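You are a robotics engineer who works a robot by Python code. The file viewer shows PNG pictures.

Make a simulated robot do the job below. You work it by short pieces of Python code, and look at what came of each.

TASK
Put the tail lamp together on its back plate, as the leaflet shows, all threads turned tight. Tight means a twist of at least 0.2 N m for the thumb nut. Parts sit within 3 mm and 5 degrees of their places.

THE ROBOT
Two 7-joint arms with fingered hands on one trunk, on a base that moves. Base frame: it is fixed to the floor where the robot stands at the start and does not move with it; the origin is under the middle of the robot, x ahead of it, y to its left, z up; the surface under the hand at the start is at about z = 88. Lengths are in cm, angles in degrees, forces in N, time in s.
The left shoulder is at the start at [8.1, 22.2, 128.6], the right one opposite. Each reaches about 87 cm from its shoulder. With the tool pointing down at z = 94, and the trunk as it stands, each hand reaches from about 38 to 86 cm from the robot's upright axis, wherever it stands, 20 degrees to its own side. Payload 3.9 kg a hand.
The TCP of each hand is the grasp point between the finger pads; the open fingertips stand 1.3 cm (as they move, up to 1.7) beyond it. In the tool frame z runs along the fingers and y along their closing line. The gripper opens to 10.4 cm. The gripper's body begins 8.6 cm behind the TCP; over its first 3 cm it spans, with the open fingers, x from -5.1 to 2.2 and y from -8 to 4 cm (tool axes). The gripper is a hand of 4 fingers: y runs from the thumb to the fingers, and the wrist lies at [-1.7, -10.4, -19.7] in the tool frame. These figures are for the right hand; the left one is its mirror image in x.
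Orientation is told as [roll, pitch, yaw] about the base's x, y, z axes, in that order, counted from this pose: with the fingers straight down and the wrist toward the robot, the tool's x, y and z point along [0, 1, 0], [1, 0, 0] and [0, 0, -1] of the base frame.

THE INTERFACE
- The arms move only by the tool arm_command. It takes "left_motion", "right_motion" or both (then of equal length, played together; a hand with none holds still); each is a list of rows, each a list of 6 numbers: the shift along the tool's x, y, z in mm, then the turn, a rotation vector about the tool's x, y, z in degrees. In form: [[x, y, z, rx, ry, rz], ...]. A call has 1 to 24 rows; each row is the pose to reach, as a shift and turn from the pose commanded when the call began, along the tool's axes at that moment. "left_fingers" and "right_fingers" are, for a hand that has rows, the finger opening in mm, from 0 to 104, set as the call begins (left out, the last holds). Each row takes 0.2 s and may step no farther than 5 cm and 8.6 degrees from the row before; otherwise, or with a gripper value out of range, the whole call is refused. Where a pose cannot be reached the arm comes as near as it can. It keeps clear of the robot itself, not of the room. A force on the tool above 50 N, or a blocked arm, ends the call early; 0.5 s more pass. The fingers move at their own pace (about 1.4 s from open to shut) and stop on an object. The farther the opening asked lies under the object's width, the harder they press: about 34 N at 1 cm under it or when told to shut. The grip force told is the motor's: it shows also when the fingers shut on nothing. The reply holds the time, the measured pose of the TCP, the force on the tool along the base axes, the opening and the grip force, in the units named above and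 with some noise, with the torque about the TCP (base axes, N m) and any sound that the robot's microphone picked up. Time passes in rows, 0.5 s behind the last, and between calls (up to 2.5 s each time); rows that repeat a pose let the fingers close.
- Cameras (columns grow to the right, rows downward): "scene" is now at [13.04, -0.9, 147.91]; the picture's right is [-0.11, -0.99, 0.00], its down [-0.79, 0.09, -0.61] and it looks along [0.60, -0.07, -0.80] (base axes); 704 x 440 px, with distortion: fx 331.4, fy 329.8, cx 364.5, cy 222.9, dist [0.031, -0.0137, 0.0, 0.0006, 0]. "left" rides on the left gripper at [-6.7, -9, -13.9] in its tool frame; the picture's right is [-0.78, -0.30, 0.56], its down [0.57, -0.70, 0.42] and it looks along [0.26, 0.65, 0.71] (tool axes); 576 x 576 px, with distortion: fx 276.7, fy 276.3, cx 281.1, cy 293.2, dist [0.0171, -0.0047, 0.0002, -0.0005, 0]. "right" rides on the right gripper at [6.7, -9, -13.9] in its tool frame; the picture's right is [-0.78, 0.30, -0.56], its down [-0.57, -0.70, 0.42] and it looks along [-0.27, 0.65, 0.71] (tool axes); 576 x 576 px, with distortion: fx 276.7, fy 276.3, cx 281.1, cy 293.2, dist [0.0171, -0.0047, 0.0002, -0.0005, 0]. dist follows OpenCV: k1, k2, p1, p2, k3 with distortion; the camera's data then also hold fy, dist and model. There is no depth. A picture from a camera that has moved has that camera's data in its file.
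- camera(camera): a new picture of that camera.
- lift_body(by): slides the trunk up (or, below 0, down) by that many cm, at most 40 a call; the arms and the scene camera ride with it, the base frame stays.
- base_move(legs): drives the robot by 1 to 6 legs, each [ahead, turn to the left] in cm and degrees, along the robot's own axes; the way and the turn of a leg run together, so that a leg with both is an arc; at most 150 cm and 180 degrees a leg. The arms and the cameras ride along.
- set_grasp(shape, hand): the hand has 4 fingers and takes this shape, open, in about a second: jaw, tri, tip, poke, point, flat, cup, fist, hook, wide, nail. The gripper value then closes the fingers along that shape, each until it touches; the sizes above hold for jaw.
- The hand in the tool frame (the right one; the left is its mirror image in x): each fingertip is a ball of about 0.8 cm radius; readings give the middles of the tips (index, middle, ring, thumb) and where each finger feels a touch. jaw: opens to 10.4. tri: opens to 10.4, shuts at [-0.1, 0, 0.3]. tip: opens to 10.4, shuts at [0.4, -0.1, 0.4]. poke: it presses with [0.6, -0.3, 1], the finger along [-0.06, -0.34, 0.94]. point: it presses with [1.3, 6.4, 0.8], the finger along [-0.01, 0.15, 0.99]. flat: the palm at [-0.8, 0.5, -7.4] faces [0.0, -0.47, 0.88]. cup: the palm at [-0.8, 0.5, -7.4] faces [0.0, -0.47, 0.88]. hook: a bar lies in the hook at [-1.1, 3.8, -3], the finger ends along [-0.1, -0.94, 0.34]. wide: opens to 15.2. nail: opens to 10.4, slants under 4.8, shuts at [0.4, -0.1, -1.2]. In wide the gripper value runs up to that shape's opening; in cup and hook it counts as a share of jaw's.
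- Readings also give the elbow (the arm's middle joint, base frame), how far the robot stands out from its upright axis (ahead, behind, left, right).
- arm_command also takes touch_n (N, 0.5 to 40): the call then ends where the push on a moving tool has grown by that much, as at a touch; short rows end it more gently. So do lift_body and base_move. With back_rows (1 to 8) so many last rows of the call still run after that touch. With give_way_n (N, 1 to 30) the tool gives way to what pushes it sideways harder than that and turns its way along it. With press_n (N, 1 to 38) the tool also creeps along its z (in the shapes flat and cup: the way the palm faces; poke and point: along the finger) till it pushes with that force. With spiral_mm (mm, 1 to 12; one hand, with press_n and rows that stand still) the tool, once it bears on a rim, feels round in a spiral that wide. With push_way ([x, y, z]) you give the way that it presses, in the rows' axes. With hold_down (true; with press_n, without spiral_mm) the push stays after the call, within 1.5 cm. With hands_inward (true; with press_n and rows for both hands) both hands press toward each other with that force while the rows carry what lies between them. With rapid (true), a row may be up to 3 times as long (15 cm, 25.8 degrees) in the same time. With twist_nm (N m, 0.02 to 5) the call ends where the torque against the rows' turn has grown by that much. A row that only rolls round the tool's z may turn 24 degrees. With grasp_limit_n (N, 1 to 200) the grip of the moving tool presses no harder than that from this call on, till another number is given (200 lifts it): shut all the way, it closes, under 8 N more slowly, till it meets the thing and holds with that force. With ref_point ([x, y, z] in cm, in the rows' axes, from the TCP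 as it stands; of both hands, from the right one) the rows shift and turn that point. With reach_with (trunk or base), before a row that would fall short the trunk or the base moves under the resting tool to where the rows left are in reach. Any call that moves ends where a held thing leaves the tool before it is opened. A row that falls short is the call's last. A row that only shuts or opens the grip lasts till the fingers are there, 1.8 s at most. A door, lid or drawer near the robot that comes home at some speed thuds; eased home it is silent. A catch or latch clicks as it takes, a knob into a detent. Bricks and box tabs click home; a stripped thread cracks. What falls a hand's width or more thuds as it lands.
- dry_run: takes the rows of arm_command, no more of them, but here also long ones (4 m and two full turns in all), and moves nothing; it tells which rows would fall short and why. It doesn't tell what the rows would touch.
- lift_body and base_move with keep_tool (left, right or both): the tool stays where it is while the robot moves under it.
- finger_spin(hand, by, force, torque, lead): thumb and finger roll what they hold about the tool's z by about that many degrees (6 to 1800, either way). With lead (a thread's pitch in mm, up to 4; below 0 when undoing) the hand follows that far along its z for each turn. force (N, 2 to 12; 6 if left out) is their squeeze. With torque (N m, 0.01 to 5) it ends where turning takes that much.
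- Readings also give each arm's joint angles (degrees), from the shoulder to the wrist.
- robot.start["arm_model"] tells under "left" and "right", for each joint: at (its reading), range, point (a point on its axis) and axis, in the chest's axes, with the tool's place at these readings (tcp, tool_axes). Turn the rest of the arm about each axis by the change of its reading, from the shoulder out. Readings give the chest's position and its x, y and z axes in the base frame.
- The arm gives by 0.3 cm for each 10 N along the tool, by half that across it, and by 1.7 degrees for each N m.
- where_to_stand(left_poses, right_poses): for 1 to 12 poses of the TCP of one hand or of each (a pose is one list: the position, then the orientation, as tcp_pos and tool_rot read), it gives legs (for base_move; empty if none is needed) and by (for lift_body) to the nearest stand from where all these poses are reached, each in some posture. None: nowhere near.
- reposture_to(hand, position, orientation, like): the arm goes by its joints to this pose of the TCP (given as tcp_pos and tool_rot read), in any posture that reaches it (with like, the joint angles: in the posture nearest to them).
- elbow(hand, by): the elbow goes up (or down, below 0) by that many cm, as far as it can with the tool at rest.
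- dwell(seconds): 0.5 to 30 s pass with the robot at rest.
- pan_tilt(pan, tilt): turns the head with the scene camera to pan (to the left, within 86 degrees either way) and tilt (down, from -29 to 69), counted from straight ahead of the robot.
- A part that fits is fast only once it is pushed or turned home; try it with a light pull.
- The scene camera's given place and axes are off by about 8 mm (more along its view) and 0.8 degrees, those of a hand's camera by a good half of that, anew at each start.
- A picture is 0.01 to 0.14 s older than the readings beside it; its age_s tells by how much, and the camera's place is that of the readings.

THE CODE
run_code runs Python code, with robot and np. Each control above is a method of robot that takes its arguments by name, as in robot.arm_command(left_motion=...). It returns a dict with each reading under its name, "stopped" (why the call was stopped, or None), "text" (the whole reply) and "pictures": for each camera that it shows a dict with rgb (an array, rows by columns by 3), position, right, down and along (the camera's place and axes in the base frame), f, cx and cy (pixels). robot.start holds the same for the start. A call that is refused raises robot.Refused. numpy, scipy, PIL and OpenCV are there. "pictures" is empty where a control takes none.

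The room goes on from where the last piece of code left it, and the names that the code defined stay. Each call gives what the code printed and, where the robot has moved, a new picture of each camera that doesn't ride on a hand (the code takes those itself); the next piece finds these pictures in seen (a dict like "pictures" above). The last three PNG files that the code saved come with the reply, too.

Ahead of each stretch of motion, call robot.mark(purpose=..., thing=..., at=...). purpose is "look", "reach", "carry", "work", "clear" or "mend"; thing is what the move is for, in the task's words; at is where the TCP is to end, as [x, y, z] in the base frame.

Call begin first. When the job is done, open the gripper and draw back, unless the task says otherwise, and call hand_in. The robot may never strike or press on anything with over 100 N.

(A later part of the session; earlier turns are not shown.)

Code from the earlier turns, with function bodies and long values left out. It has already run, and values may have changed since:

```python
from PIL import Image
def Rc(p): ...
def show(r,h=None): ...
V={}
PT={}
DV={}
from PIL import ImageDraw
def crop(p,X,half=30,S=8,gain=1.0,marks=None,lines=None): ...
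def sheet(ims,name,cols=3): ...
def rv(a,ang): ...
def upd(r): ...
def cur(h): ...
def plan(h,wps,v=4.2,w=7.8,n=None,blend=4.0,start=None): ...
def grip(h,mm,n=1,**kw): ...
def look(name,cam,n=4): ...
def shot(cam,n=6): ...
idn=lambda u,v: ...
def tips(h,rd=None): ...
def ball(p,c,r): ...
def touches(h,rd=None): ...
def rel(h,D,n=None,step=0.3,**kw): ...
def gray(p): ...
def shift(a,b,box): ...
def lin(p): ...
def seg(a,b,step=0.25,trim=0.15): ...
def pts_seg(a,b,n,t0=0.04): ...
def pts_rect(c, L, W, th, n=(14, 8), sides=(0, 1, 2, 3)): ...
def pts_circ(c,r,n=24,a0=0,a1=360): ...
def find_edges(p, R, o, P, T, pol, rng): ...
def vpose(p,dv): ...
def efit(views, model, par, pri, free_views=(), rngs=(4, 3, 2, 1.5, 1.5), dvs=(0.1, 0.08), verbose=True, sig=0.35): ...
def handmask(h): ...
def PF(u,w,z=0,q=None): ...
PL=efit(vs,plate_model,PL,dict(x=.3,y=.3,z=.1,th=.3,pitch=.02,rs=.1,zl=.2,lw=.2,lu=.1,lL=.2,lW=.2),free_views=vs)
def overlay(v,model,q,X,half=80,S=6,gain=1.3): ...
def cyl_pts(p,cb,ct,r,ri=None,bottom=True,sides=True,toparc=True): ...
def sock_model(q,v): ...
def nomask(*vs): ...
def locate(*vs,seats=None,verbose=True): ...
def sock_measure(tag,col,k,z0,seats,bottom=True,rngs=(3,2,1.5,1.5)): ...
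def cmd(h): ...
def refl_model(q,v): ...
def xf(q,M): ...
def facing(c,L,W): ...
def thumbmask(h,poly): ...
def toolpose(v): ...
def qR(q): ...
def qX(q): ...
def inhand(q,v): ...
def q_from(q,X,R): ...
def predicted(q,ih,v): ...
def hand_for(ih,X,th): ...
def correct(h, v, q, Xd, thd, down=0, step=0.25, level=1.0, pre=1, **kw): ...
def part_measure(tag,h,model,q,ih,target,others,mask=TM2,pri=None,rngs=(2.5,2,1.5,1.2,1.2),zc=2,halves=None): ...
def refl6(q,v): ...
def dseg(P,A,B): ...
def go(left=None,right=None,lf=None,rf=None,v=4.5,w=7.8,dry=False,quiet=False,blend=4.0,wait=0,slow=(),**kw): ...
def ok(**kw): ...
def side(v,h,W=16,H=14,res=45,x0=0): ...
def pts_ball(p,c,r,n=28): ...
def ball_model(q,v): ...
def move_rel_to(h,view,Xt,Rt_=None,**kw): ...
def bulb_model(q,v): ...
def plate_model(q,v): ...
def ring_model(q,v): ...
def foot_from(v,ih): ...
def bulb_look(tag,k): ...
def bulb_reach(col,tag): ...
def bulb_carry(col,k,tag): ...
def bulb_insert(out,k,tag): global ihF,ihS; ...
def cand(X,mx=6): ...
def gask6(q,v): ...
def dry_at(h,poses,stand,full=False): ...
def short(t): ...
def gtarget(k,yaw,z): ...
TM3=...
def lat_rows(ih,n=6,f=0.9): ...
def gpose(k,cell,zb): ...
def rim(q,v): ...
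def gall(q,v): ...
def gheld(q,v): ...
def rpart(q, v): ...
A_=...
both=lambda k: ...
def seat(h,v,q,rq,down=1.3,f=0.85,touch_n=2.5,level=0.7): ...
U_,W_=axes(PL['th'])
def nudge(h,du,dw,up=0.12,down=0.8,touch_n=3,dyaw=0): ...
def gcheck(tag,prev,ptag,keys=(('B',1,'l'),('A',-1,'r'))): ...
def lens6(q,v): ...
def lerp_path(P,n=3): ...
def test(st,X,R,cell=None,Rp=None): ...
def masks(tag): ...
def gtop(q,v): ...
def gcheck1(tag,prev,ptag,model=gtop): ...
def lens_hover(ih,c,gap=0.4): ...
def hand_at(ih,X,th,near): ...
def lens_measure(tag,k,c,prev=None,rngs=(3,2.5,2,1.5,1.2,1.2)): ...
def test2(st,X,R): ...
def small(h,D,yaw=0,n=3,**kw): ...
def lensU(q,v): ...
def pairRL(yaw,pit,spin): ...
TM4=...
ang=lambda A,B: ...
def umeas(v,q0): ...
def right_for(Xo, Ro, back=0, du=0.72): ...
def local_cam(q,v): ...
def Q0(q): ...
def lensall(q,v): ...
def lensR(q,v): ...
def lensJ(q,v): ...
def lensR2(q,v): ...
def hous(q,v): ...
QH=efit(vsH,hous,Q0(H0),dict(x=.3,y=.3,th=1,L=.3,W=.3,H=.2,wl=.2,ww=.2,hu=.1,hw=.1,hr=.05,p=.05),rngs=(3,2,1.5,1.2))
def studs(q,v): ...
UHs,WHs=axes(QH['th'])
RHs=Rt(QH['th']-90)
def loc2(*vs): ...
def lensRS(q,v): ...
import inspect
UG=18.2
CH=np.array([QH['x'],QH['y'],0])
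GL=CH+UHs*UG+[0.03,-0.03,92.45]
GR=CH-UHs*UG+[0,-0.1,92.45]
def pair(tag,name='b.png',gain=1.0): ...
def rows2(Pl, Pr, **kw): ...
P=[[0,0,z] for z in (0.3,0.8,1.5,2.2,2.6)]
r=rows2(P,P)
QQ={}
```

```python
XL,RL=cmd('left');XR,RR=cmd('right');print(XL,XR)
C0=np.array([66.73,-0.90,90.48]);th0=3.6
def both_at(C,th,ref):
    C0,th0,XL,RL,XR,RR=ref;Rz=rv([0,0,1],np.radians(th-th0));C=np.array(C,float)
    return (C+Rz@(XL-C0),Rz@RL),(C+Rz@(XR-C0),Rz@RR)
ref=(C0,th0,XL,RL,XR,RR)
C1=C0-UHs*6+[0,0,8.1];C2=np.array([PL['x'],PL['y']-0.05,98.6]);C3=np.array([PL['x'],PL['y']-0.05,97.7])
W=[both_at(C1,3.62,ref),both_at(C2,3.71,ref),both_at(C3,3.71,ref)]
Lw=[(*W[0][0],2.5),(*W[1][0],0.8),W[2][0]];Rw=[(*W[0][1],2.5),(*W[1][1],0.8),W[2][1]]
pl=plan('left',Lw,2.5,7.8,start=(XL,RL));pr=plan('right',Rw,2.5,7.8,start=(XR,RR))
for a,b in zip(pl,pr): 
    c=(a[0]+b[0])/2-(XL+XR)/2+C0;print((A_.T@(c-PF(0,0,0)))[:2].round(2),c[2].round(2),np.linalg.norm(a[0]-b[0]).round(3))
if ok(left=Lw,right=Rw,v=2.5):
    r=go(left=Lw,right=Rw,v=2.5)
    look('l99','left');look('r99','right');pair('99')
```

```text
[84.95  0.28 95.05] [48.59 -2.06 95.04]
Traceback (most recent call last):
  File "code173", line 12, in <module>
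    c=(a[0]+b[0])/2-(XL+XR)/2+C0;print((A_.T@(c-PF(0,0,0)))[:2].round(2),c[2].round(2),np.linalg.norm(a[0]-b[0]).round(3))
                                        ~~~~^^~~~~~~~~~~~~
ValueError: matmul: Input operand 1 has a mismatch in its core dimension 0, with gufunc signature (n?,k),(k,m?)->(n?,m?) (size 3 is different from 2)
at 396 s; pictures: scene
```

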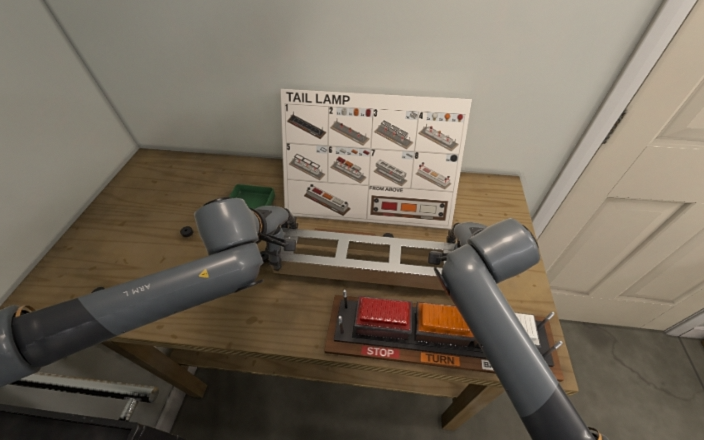

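```python
uw=lambda X:np.array([(np.array(X)-PF(0,0,0))@U_,(np.array(X)-PF(0,0,0))@W_,X[2]])
good=True
for a,b in zip(pl,pr): 
    c=uw((a[0]+b[0])/2-(XL+XR)/2+C0);print(c.round(2),np.linalg.norm(a[0]-b[0]).round(3))
    if c[1]+4.25>-4.2 and c[2]<97.6: good=False
if good and ok(left=Lw,right=Rw,v=2.5):
    r=go(left=Lw,right=Rw,v=2.5)
    look('l99','left');look('r99','right');pair('99')
```

```text
[ 14.61 -12.55  91.21] 36.43
[ 13.52 -12.54  92.68] 36.428
[ 12.16 -12.54  94.52] 36.426
[ 10.8  -12.54  96.36] 36.423
[  9.3  -12.12  97.98] 36.42
[  7.75 -10.61  98.58] 36.423
[ 6.39 -8.77 98.59] 36.424
[ 5.04 -6.93 98.59] 36.426
[ 3.69 -5.08 98.59] 36.428
[ 2.34 -3.24 98.59] 36.429
[ 0.99 -1.4  98.6 ] 36.431
[ 0.11 -0.2  98.41] 36.432
[-0.   -0.05 97.7 ] 36.431
13 rows: every row is in reach
left fingertips at the last pose, as now bent (base frame): [[68.2, 6.7, 101.9], [70.4, 7.0, 101.9], [72.0, 12.5, 108.7], [68.7, 16.5, 102.0]]
right fingertips at the last pose, as now bent (base frame): [[34.1, 4.7, 101.8], [31.9, 4.5, 101.9], [29.6, 9.7, 108.7], [32.3, 14.2, 102.0]]
{'clock': 398.6, 'stopped': None, 'robot x, y, heading': [58.3, 52.62, -85.6], 'chest position': [58.44, 52.53, 133.94]}
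left pos [ 68.85  11.76 102.41] rot [ -0.2   0.  -86.5] F [-0.3 -1.  -1.7] T [0.09 0.   0.01] gap 8.1 grip 9.9 q [ 24.5  49.2 -63.7 139.    6.1 -91.   78.6]
right pos [ 32.58   9.23 102.37] rot [ -0.1  -0.1 -86.4] F [ 1.1  0.1 -1. ] T [0.01 0.02 0.13] gap 8.34 grip 9.8 q [-21.6  22.6  -4.  142.1  12.3 -80.8  16.1]
  > left_touch: [[-1.19, 4.29, -0.98], [1.07, 4.21, 0.41], -, [0.01, -4.08, 0.1]]
  > right_touch: [[1.18, 4.18, -0.97], [-1.12, 4.19, 0.41], -, [0.12, -4.19, -0.21]]
  > left joints allow a turn about the tool's z of: [270.0, -30.0]
  > right joints allow a turn about the tool's z of: [90.0, -240.0]
  > stops so far: 1
13 rows; off by {'left': array([-0.16, -0.05,  0.14]), 'right': array([-0.08, -0.17,  0.11])} elbows [101.39, 36.21, 115.95] [25.17, 51.56, 108.28]
at 399 s; pictures: scene, b.png
```

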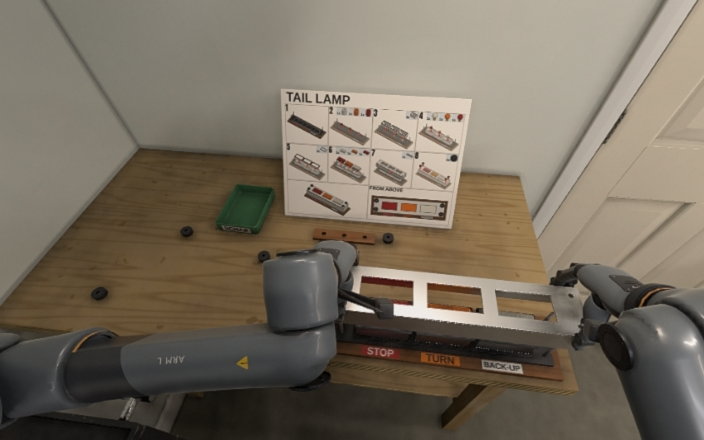

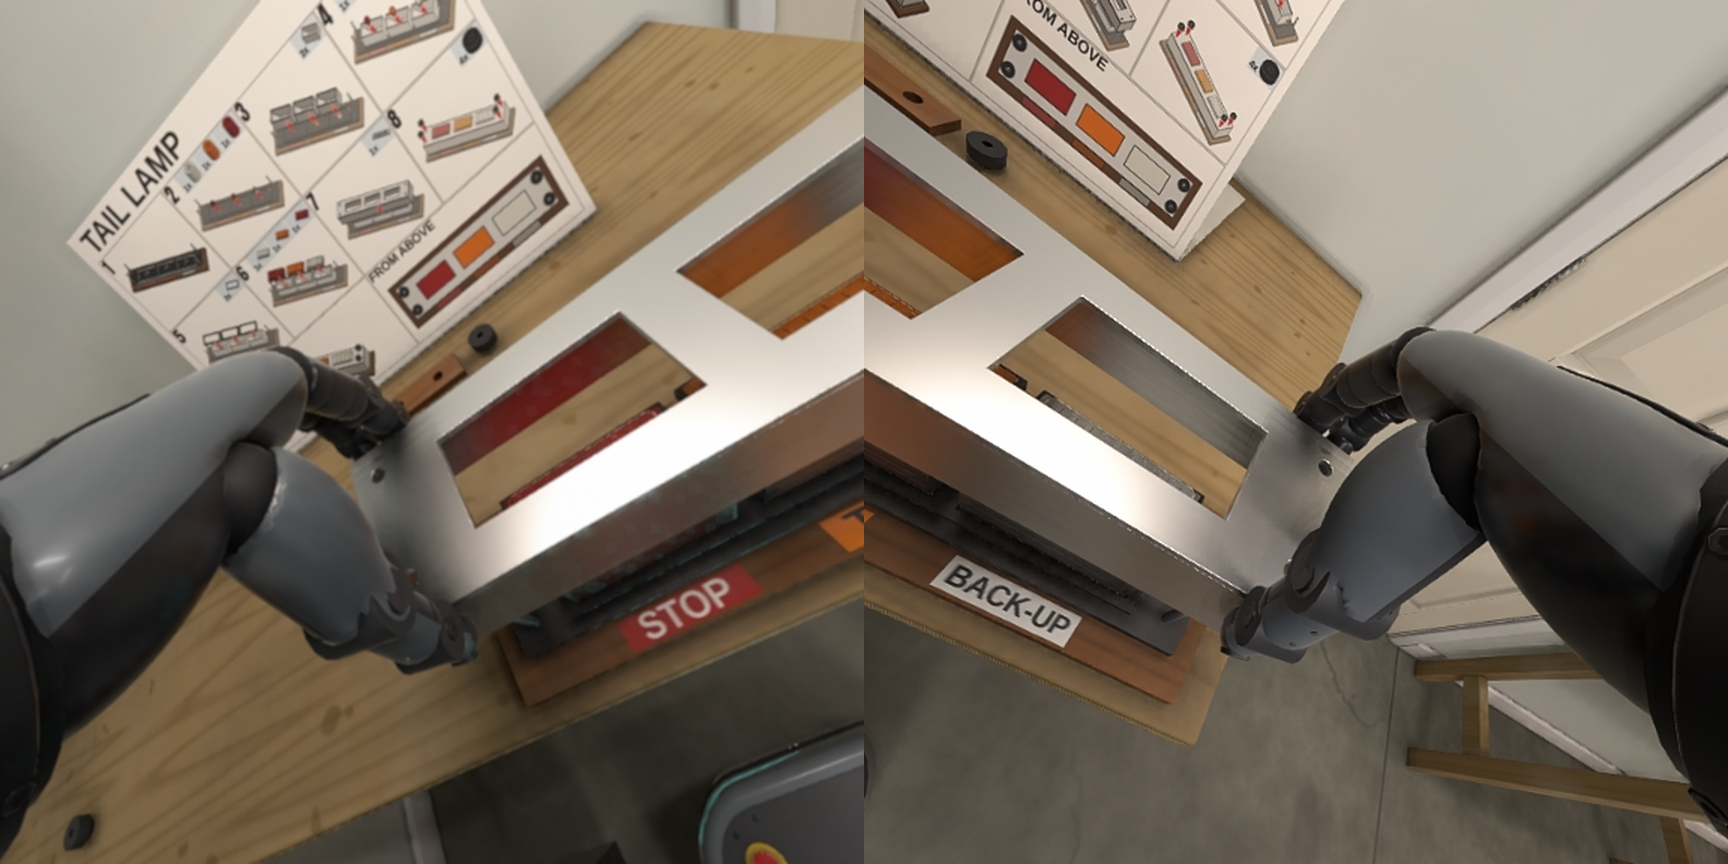

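```python
def setq(q,**k):
    q=dict(q);q.update(k);q['_q0']={a:q[a] for a in ('x','y','z','th','rx','ry')};return q
def joint(q,v): return hous(q,v)+plate_model(PL,v)
def meas(tag,q0,scene=False):
    vs=['l'+tag,'r'+tag]
    for v in vs: V[v]['mask']=thumbmask(V[v]['cam'],TM3);V[v]['seats']=[]
    for v in vs: locate(v,seats=[])
    for v in vs: efit([v],hous,q0,dict(x=.5,y=.5,z=.5,th=1,rx=1,ry=1),rngs=(6,4,3,2,1.5))
    q=efit(vs,hous,q0,dict(x=.5,y=.5,z=.5,th=1,rx=1,ry=1),rngs=(6,4,3,2,1.5))
    q=efit(vs,joint,q,dict(x=.5,y=.5,z=.5,th=1,rx=1,ry=1),free_views=vs,rngs=(2,1.5,1.5))
    for a in (1,-1):
        Hh=[qX(q)+qR(q)@[a*q['hu'],b*q['hw'],q['H']] for b in (-1,1)];print('end',a,'holes off',[(uw(h_)-[a*18.62,b*2.61,0]).round(3).tolist() for h_,b in zip(Hh,(-1,1))])
    return q
q99=meas('99',setq(QH,x=PL['x'],y=PL['y']-.1,z=97.8,th=3.7))
sheet([overlay('l99',joint,q99,[380,330],140,3.4,1.2) if False else crop(V[v],c,150,3,1.2,marks=np.vstack([m[0] for m in joint(q99,v)])) for v,c in (('l99',[390,320]),('r99',[186,320]))],'a.png',2)
for a in (1,-1):
    for b in (1,-1): print(a,b,cand(PF(a*18.62,b*2.61,6.8),10))
```

```text
{}
   l99 n 51 in 45 med 0.15 dv [ 0.02  0.    0.03 -0.01 -0.01 -0.01]
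{}
   r99 n 43 in 43 med 0.15 dv [-0.03 -0.09 -0.08  0.01 -0.02  0.02]
{'x': '50.786+-0.010', 'y': '10.620+-0.031', 'z': '97.894+-0.031', 'th': '3.399+-0.113', 'rx': '0.145+-0.142', 'ry': '-0.068+-0.143'}
   l99 n 117 in 105 med 0.16 dv [ 0.02  0.    0.03 -0.01 -0.01 -0.01]
{'x': '50.772+-0.010', 'y': '10.410+-0.034', 'z': '97.746+-0.034', 'th': '3.505+-0.140', 'rx': '-0.169+-0.141', 'ry': '-0.020+-0.160'}
   r99 n 118 in 83 med 0.23 dv [-0.03 -0.09 -0.08  0.01 -0.02  0.02]
{'x': '50.784+-0.006', 'y': '10.477+-0.013', 'z': '97.803+-0.009', 'th': '3.855+-0.028', 'rx': '-0.300+-0.096', 'ry': '-0.362+-0.039'}
   l99 n 120 in 88 med 0.29 dv [ 0.02  0.    0.03 -0.01 -0.01 -0.01]
   r99 n 119 in 75 med 0.32 dv [-0.03 -0.09 -0.08  0.01 -0.02  0.02]
{'x': '50.787+-0.013', 'y': '10.469+-0.019', 'z': '97.782+-0.040', 'th': '3.848+-0.054', 'rx': '-0.296+-0.122', 'ry': '-0.456+-0.072'}
   l99 n 172 in 141 med 0.19 dv [ 0.01 -0.    0.02 -0.05 -0.   -0.07]
   r99 n 163 in 121 med 0.22 dv [-0.06 -0.07 -0.06  0.01  0.    0.06]
end 1 holes off [[-0.054, -0.092, 103.353], [-0.066, -0.096, 103.324]]
end -1 holes off [[-0.05, -0.183, 103.07], [-0.063, -0.187, 103.041]]
1 1 [(np.float64(42.2), 'r21', [122, 201], 25), (np.float64(31.1), 'l62', [489, 134], 40), (np.float64(29.4), 'l61', [485, 152], 43), (np.float64(27.5), 'l43', [332, 465], 65), (np.float64(25.3), 'l42', [344, 458], 67), (np.float64(20.9), 'l41', [376, 467], 72), (np.float64(20.9), 'l15', [131, 470], 32), (np.float64(20.5), 'l14', [138, 469], 33), (np.float64(19.9), 'l13', [146, 467], 34), (np.float64(19.7), 'l12', [143, 467], 34)]
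1 -1 [(np.float64(27.3), 'r51', [80, 23], 10), (np.float64(25.4), 'l95', [549, 467], 85), (np.float64(24.1), 'l43', [227, 516], 47), (np.float64(22.6), 'l62', [400, 92], 30), (np.float64(22.4), 'l42', [245, 506], 50), (np.float64(21.7), 'l61', [400, 107], 32), (np.float64(18.9), 'l41', [289, 507], 57), (np.float64(16.5), 'l9', [19, 558], 21), (np.float64(16.2), 'l1', [493, 69], 33), (np.float64(13.3), 'l56', [257, 475], 52)]
-1 1 [(np.float64(37.3), 'l56', [472, 266], 41), (np.float64(21.8), 'l6', [340, 215], 42), (np.float64(21.3), 'l10', [479, 32], 27), (np.float64(21.2), 'l4', [344, 222], 43), (np.float64(20.9), 'l5', [342, 225], 44), (np.float64(20.5), 'l8', [488, 52], 30), (np.float64(20.4), 'l9', [479, 48], 29), (np.float64(19.3), 'l3', [355, 240], 48), (np.float64(18.3), 'l74', [420, 320], 63), (np.float64(17.8), 'r23', [406, 443], 35)]
-1 -1 [(np.float64(22.9), 'l27', [554, 72], 35), (np.float64(22.8), 'l29', [545, 69], 34), (np.float64(22.4), 'l28', [548, 76], 35), (np.float64(22.4), 'l26', [547, 77], 35), (np.float64(21.3), 'l1', [41, 544], 14), (np.float64(21.0), 'l25', [545, 106], 39), (np.float64(20.5), 'l24', [540, 107], 39), (np.float64(20.2), 'l60', [528, 99], 38), (np.float64(18.9), 'l59', [527, 122], 40), (np.float64(18.6), 'l64', [530, 129], 41)]
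at 399 s; pictures: a.png
```

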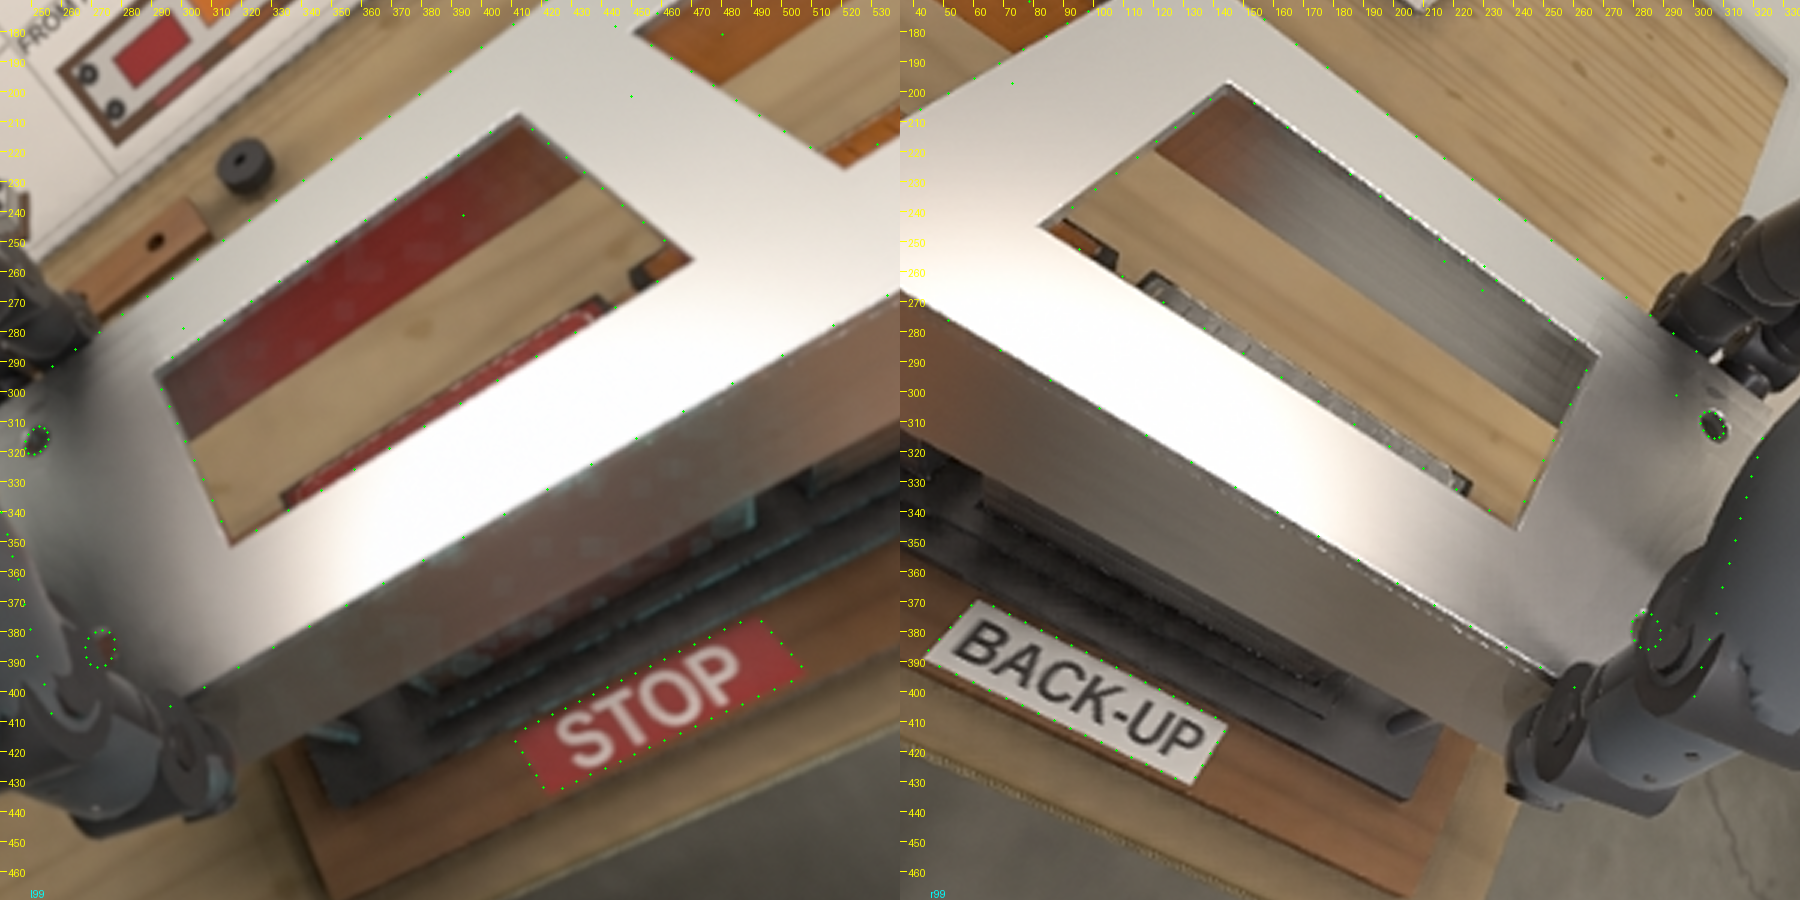

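```python
def circ(C,r,n=24): 
    t=np.linspace(0,2*np.pi,n);return np.array(C)+np.c_[np.cos(t),np.sin(t),0*t]*r
ims=[]
S_={(1,1):['r21','l62','l61','l43','l42','l41'],(1,-1):['l95','l43','l62','l42','l61','l41'],(-1,1):['l56','l74','r95','r23','l6','r74'],(-1,-1):['l27','l60','l59','l64','l74','l56']}
for k,vs in S_.items():
    C=PF(k[0]*18.62,k[1]*2.61,6.8)
    for v in vs:
        im=crop(V[v],C,15,10,1.3,marks=circ(C,.25,13));ImageDraw.Draw(im).text((200,285),str(k)+(' L' if v in DV else ''),fill='cyan');ims.append(im)
sheet(ims,'a.png',6)
```

```text
at 399 s; pictures: a.png
```

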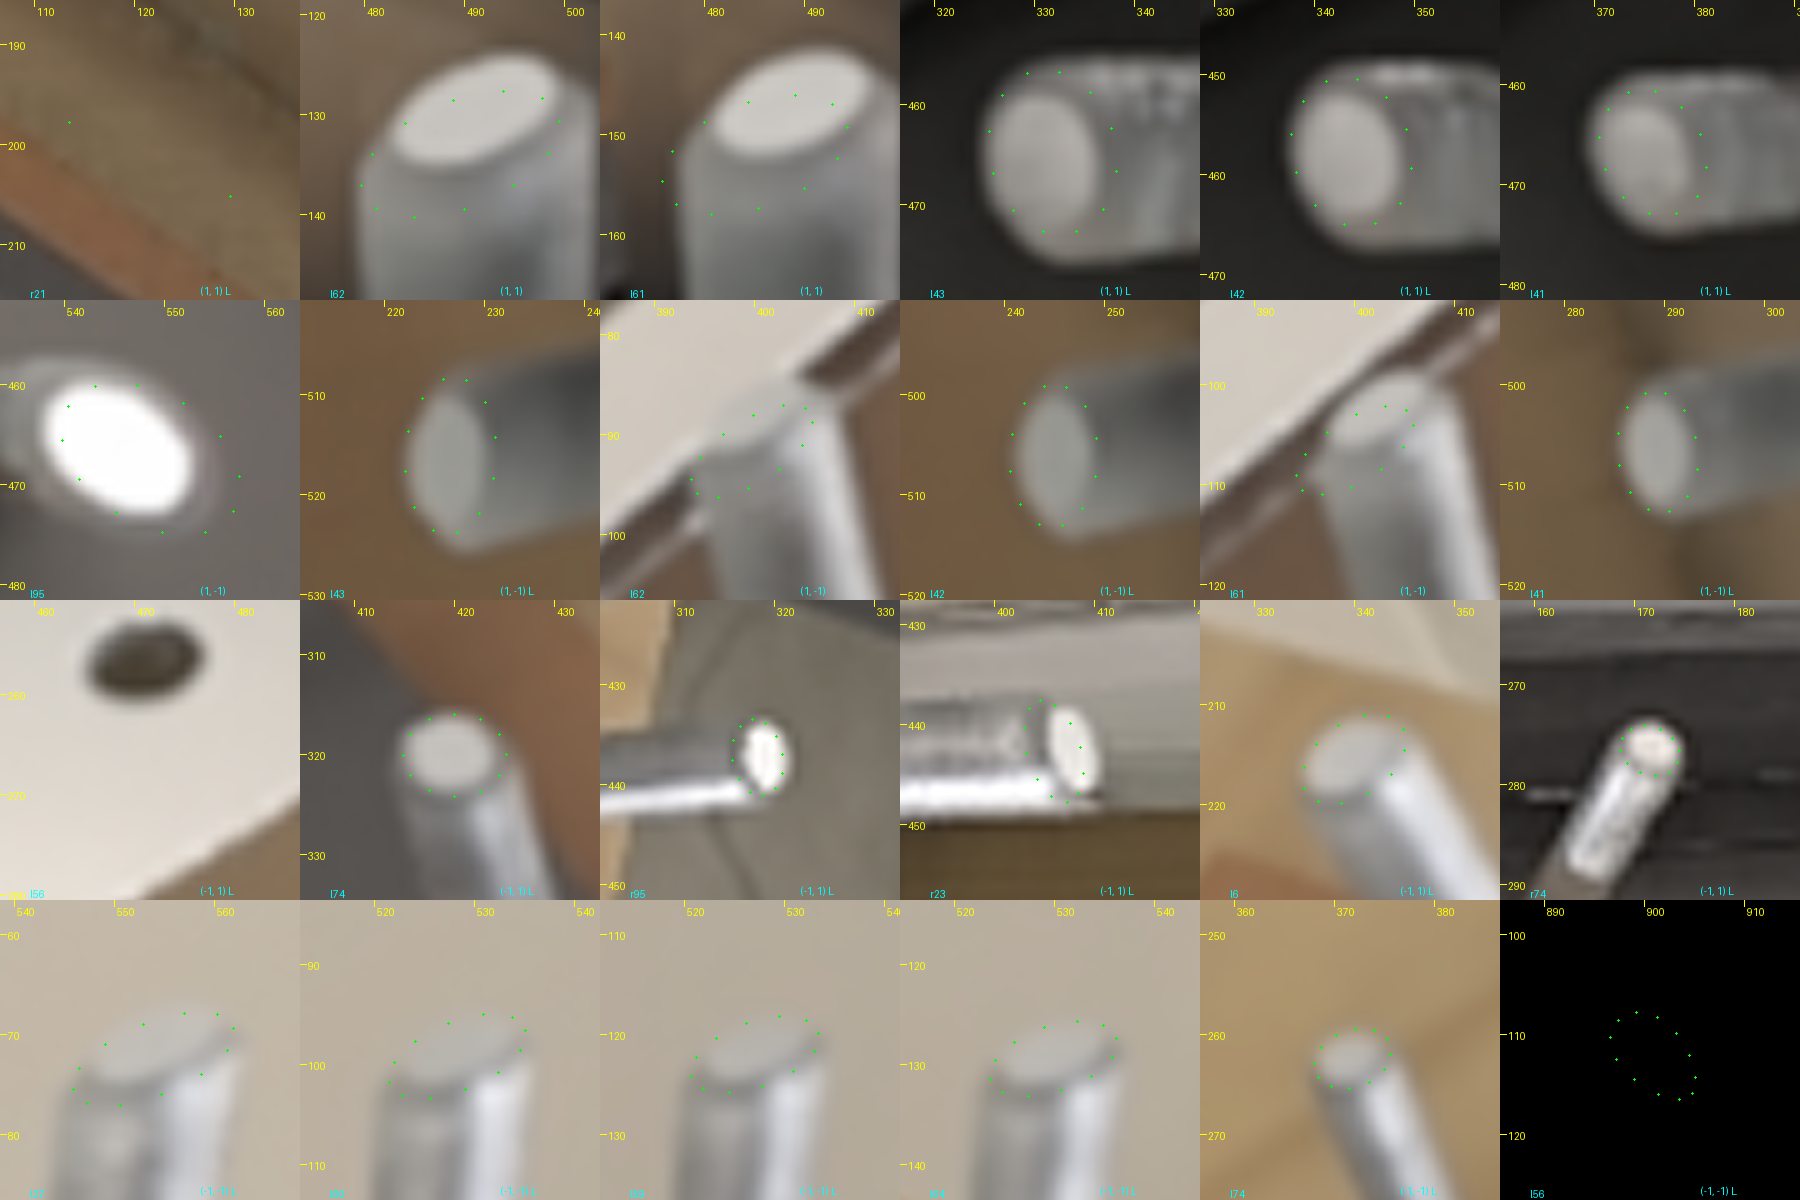

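```python
dl=U_*0.02+W_*0.11;dr=U_*0.02+W_*0.15
zs=[0.4,1.0,1.8,2.7,3.6,4.4,5.0,5.4,5.55]
Pl=[dl*min(1,(i+1)/2)+[0,0,-z] for i,z in enumerate(zs)];Pr=[dr*min(1,(i+1)/2)+[0,0,-z*5.45/5.55] for i,z in enumerate(zs)]
r=rows2(Pl,Pr,touch_n=4)
look('l100','left');look('r100','right');pair('100')
q100=meas('100',setq(QH,x=PL['x'],y=PL['y'],z=92.3,th=3.7))
```

```text
{'clock': 401.5, 'stopped': None, 'robot x, y, heading': [58.3, 52.62, -85.6], 'chest position': [58.33, 52.56, 133.83]}
left pos [69.06 11.91 96.76] rot [ -0.1   0.  -86.4] F [-0.5  0.  -1.5] T [0.01 0.   0.04] gap 8.21 grip 10.2 q [ 21.5  48.8 -68.4 132.3  -0.3 -83.4  80.8]
right pos [32.59  9.5  96.82] rot [ -0.2   0.  -86.4] F [ 0.   0.  -1.1] T [-0.02  0.03  0.06] gap 8.3 grip 9.9 q [-25.4  20.9  -7.2 135.8   8.5 -71.   15.2]
  > left_touch: [[-1.19, 4.3, -1.01], [1.07, 4.35, 0.44], -, [0.01, -4.11, 0.1]]
  > right_touch: [[1.18, 4.22, -0.99], [-1.13, 4.2, 0.4], -, [-0.03, -4.2, -0.12]]
  > left joints allow a turn about the tool's z of: [280.0, -40.0]
  > right joints allow a turn about the tool's z of: [70.0, -240.0]
  > stops so far: 1
{}
   l100 n 47 in 45 med 0.19 dv [-0.05  0.   -0.05 -0.02 -0.02 -0.02]
{}
   r100 n 42 in 42 med 0.14 dv [-0.1  -0.05 -0.08  0.02 -0.03  0.  ]
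{'x': '50.816+-0.009', 'y': '10.797+-0.025', 'z': '92.289+-0.024', 'th': '3.537+-0.094', 'rx': '0.236+-0.131', 'ry': '0.094+-0.107'}
   l100 n 123 in 108 med 0.15 dv [-0.05  0.   -0.05 -0.02 -0.02 -0.02]
{'x': '50.792+-0.009', 'y': '10.607+-0.027', 'z': '92.217+-0.027', 'th': '3.231+-0.113', 'rx': '0.074+-0.134', 'ry': '0.238+-0.136'}
   r100 n 121 in 85 med 0.21 dv [-0.1  -0.05 -0.08  0.02 -0.03  0.  ]
{'x': '50.801+-0.006', 'y': '10.709+-0.014', 'z': '92.243+-0.009', 'th': '3.737+-0.032', 'rx': '-0.119+-0.101', 'ry': '0.031+-0.043'}
   l100 n 127 in 96 med 0.24 dv [-0.05  0.   -0.05 -0.02 -0.02 -0.02]
   r100 n 116 in 60 med 0.53 dv [-0.1  -0.05 -0.08  0.02 -0.03  0.  ]
{'x': '50.818+-0.010', 'y': '10.696+-0.016', 'z': '92.246+-0.033', 'th': '3.773+-0.046', 'rx': '-0.116+-0.112', 'ry': '-0.151+-0.074'}
   l100 n 171 in 142 med 0.17 dv [-0.09 -0.02 -0.08 -0.05  0.   -0.03]
   r100 n 162 in 124 med 0.22 dv [-0.13 -0.04 -0.06  0.08 -0.03 -0.08]
end 1 holes off [[0.017, 0.088, 97.714], [0.011, 0.085, 97.702]]
end -1 holes off [[0.019, 0.047, 97.621], [0.014, 0.044, 97.609]]
at 402 s; pictures: scene, b.png
```

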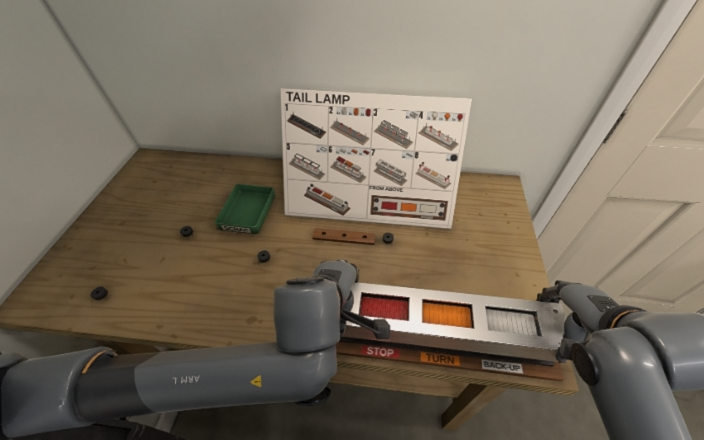

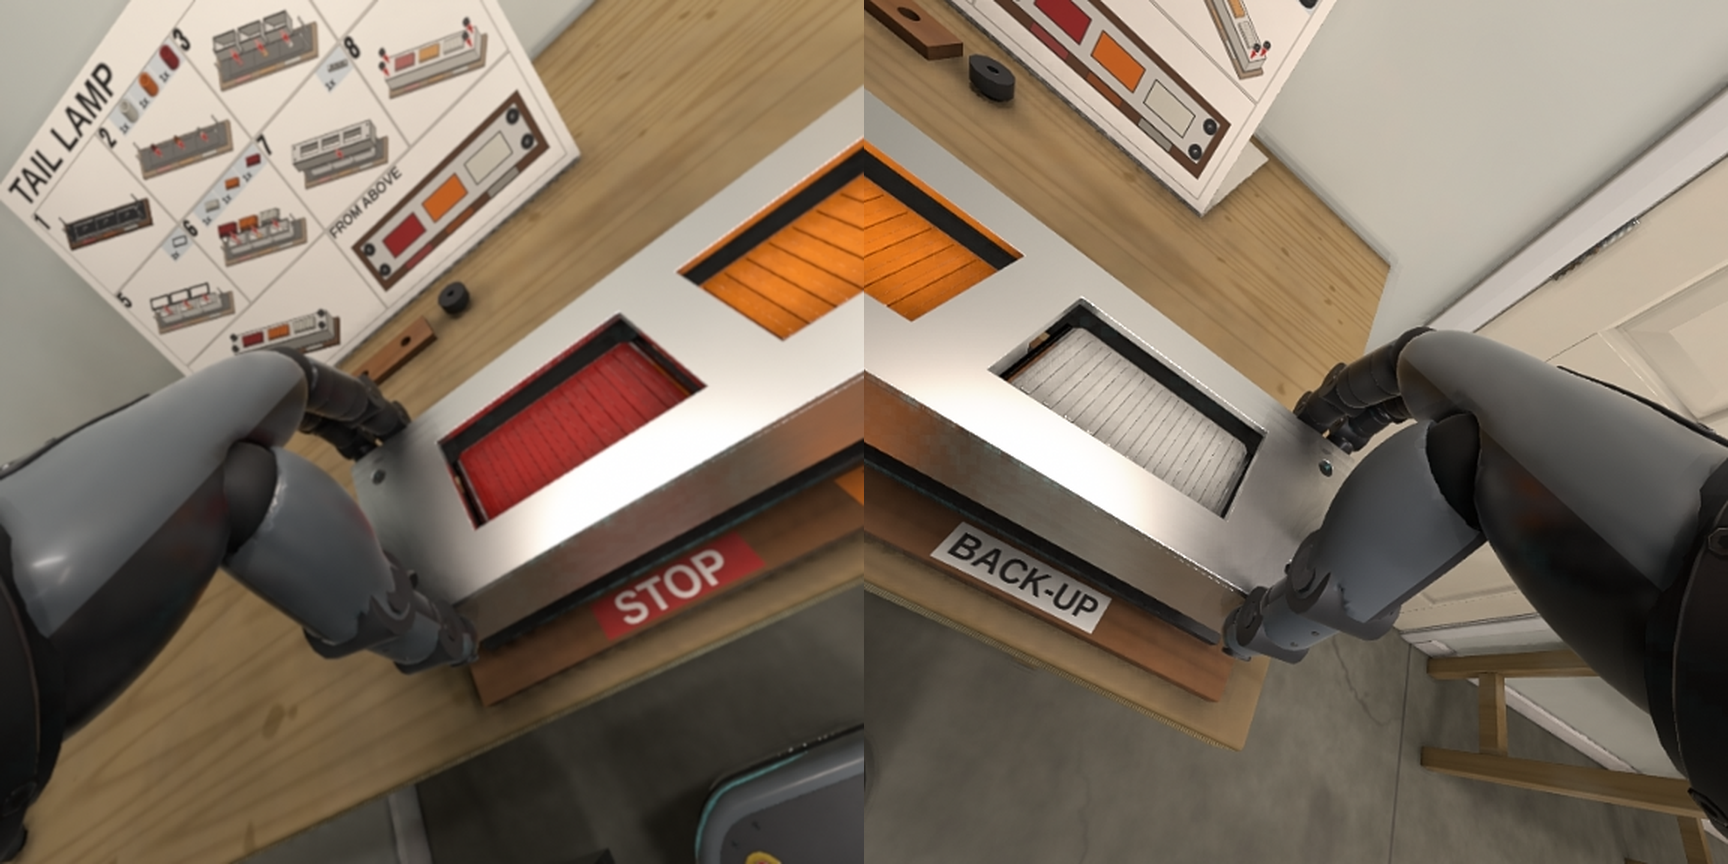

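```python
dl=U_*-0.01+W_*-0.07;dr=U_*-0.01+W_*-0.06
zs=[0.1,0.3,0.5,0.65,0.8,0.95,1.15,1.4,1.65,1.9,2.1,2.25,2.4,2.55]
Pl=[dl+[0,0,-z] for z in zs];Pr=[dr+[0,0,-z] for z in zs]
r=rows2(Pl,Pr,touch_n=3)
look('l101','left');look('r101','right');pair('101')
zb=(cur('left')[0][2]+cur('right')[0][2])/2-4.55
q101=meas('101',setq(QH,x=PL['x'],y=PL['y'],z=zb,th=3.7))
```

```text
{'clock': 404.8, 'stopped': "stopped in row 14 (left hand): the force on the tool changed by as much as was asked; the commanded pose now lies on the row's line, as far along as the tool got", 'robot x, y, heading': [58.3, 52.62, -85.6], 'chest position': [58.35, 52.55, 133.82]}
left pos [68.99 11.8  94.6 ] rot [ -0.2  -0.1 -86.6] F [ 1.3  0.8 -0.1] T [ 0.01 -0.04 -0.03] gap 7.98 grip 9.7 q [ 20.3  48.1 -69.5 128.9  -2.5 -80.2  81.4]
right pos [32.74  9.55 94.62] rot [ -0.2   0.1 -86.4] F [-0.6  0.6 -1. ] T [ 0.   -0.02 -0.02] gap 8.29 grip 9.7 q [-26.1  20.2  -8.2 132.7   7.3 -67.4  14.9]
  > left_touch: [[-1.18, 4.31, -1.01], [1.09, 4.31, 0.34], -, [0.02, -4.08, 0.19]]
  > right_touch: [[1.11, 4.19, 0.38], [-1.06, 4.19, 0.43], -, [0.04, -4.24, -0.24]]
  > left joints allow a turn about the tool's z of: [280.0, -70.0]
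  > right joints allow a turn about the tool's z of: [60.0, -240.0]
  > stops so far: 1
  > stopped in row 14 (left hand): the force on the tool changed by as much as was asked; the commanded pose now lies on the row's line, as far along as the tool got
{}
   l101 n 43 in 43 med 0.17 dv [ 0.01 -0.1  -0.01  0.02 -0.   -0.01]
{}
   r101 n 42 in 42 med 0.17 dv [-0.07 -0.07 -0.02  0.02 -0.01  0.02]
{'x': '50.846+-0.012', 'y': '10.654+-0.031', 'z': '90.160+-0.031', 'th': '3.383+-0.125', 'rx': '0.294+-0.141', 'ry': '0.049+-0.154'}
   l101 n 84 in 77 med 0.09 dv [ 0.01 -0.1  -0.01  0.02 -0.   -0.01]
{'x': '50.836+-0.012', 'y': '10.551+-0.030', 'z': '90.106+-0.030', 'th': '3.324+-0.112', 'rx': '0.271+-0.144', 'ry': '0.207+-0.137'}
   r101 n 91 in 69 med 0.12 dv [-0.07 -0.07 -0.02  0.02 -0.01  0.02]
{'x': '50.849+-0.007', 'y': '10.604+-0.013', 'z': '90.144+-0.009', 'th': '3.627+-0.034', 'rx': '0.159+-0.091', 'ry': '-0.026+-0.047'}
   l101 n 86 in 66 med 0.17 dv [ 0.01 -0.1  -0.01  0.02 -0.   -0.01]
   r101 n 88 in 66 med 0.17 dv [-0.07 -0.07 -0.02  0.02 -0.01  0.02]
{'x': '50.854+-0.010', 'y': '10.611+-0.016', 'z': '90.147+-0.031', 'th': '3.616+-0.050', 'rx': '0.254+-0.115', 'ry': '-0.072+-0.092'}
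   l101 n 128 in 116 med 0.12 dv [-0.01 -0.11 -0.02 -0.01  0.01 -0.05]
   r101 n 130 in 111 med 0.17 dv [-0.08 -0.06 -0.01  0.05 -0.02 -0.01]
end 1 holes off [[0.046, -0.085, 95.58], [0.054, -0.088, 95.603]]
end -1 holes off [[0.048, -0.023, 95.523], [0.057, -0.027, 95.546]]
at 405 s; pictures: scene, b.png
```

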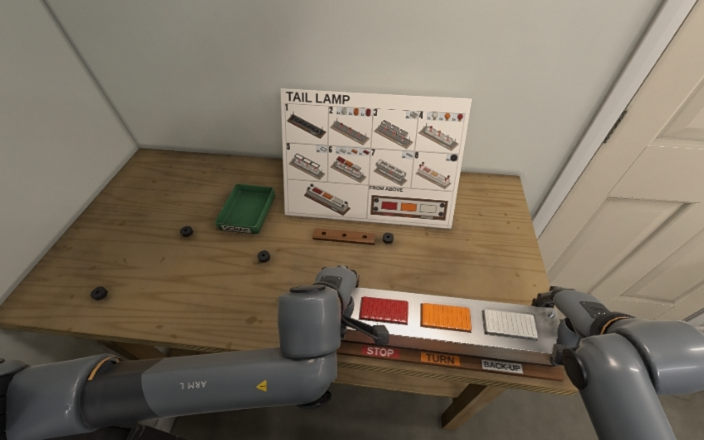

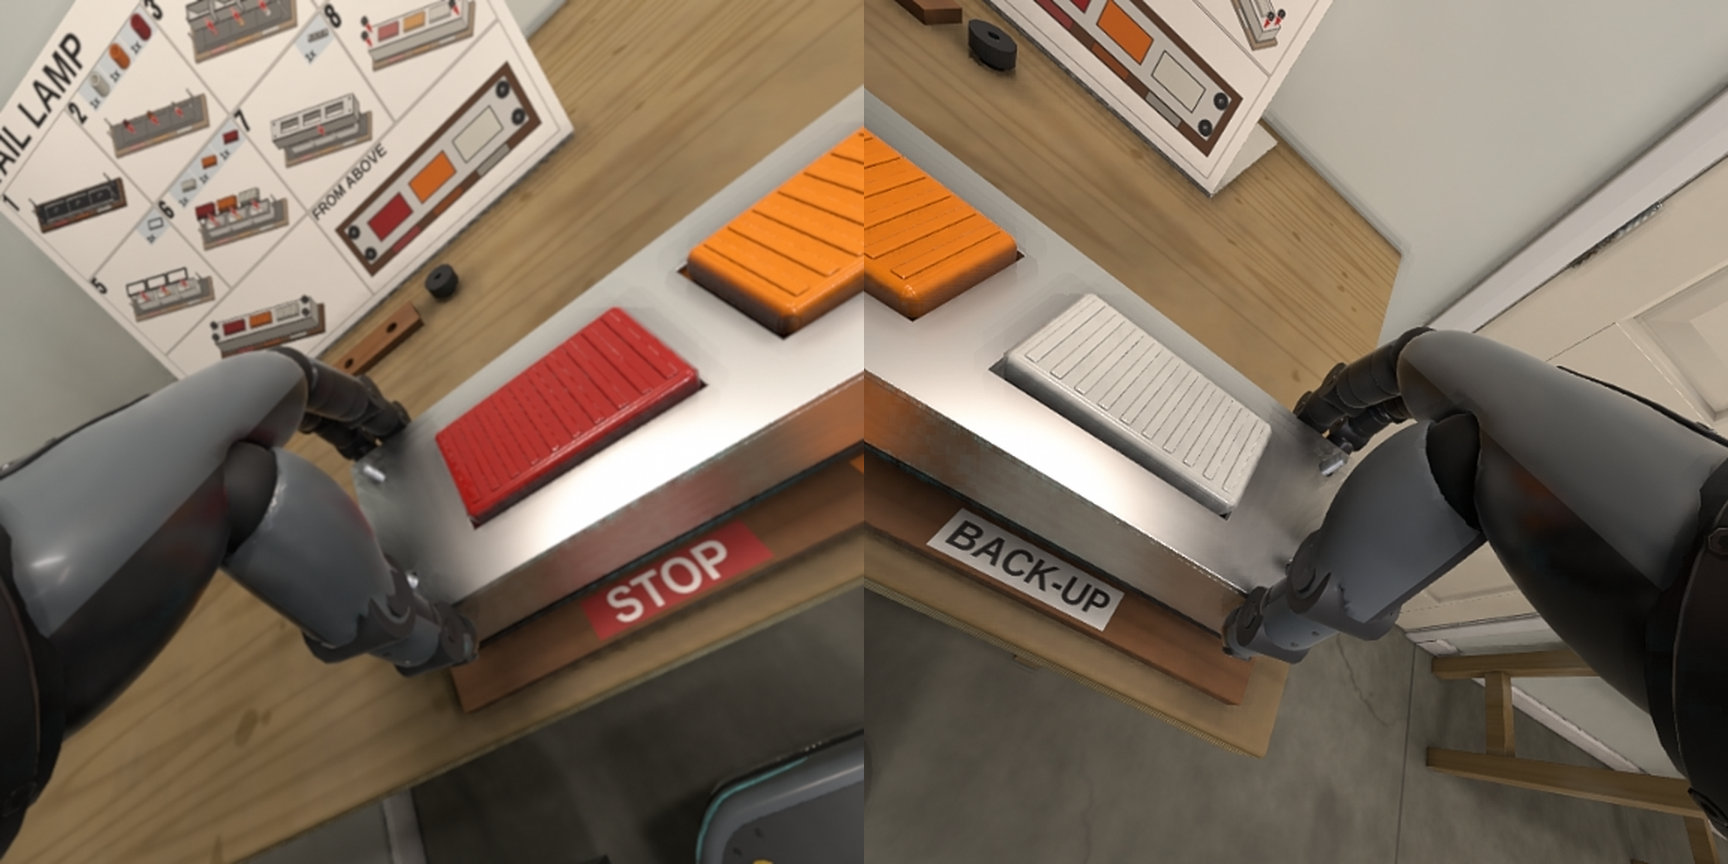

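```python
for n in ('n1','n2','n3','n4'): print(n,PT[n],[(float(a),b,c,d) for a,b,c,d in cand(PT[n],12)])
ims=[crop(V[v],np.array(PT['n3'])-[0,0,.5],24,10,1.8) for v in ('l95','r96','l96','r101','r100','r50','r55','l101')]
sheet(ims,'a.png',4)
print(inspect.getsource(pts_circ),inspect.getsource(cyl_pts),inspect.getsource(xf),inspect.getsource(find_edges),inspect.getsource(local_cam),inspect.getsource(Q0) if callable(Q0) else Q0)
```

```text
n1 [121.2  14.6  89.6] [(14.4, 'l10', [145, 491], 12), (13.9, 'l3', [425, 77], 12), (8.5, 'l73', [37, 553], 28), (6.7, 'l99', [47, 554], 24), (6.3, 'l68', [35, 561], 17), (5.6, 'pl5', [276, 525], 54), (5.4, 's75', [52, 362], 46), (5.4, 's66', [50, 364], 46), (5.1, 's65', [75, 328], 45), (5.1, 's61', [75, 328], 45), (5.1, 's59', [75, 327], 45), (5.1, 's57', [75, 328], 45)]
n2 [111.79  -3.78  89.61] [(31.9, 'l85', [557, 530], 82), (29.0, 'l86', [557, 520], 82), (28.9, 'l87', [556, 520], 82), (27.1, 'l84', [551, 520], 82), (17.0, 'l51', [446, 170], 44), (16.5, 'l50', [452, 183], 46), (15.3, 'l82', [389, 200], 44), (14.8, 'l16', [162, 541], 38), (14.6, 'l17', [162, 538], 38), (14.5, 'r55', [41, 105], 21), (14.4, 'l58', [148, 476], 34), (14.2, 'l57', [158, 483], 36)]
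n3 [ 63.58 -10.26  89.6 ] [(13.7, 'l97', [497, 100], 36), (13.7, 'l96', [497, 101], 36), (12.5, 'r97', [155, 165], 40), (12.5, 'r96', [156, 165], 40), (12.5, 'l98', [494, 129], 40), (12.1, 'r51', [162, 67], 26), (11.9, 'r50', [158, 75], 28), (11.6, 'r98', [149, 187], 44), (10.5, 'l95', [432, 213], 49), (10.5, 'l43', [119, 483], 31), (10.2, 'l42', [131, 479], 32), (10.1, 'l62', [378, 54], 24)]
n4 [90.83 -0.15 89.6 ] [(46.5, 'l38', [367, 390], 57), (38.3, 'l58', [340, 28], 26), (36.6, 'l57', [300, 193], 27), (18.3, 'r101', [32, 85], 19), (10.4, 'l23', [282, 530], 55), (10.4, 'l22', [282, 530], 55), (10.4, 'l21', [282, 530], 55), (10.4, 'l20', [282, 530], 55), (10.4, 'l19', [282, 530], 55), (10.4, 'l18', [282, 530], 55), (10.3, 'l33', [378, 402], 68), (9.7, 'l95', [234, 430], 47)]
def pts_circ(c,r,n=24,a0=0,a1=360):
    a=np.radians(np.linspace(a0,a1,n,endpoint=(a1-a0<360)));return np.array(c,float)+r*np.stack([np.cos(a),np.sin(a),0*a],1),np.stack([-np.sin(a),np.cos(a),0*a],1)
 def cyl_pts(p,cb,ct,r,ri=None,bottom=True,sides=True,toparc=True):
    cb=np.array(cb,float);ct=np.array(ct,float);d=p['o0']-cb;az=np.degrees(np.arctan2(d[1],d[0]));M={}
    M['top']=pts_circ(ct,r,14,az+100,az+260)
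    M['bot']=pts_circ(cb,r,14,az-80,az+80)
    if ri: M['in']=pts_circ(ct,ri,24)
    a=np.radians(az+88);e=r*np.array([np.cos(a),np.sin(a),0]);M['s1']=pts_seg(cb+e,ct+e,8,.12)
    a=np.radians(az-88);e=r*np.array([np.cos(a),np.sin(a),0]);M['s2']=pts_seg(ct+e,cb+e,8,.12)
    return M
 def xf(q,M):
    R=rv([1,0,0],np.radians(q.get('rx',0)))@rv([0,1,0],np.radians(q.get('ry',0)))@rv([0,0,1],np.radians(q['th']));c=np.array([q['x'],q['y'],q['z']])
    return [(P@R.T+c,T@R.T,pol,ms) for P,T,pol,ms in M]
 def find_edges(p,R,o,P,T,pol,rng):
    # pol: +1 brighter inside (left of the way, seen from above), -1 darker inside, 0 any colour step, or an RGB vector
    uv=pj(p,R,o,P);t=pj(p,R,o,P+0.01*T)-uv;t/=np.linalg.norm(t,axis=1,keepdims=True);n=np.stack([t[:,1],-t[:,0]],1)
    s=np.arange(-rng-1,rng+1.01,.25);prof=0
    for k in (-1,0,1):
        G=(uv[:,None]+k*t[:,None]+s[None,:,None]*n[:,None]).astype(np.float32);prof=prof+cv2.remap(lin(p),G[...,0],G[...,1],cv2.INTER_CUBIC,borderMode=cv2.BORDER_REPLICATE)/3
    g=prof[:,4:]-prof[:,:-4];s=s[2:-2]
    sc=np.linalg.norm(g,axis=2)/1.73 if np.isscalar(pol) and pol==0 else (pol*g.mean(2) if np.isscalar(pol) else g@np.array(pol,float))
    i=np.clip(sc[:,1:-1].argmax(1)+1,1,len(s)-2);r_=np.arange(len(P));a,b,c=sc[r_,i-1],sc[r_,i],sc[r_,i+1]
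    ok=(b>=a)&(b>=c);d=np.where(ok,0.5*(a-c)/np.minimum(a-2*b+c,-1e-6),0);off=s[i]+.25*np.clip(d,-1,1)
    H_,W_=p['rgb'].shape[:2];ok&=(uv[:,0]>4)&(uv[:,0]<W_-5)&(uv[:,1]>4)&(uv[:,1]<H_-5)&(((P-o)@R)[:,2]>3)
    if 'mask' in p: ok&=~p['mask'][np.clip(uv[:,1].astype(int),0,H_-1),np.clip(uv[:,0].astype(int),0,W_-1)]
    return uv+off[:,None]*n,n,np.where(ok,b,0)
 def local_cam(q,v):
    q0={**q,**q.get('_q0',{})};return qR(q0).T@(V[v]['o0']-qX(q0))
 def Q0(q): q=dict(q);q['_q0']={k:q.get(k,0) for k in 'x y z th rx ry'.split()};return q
at 405 s; pictures: a.png
```

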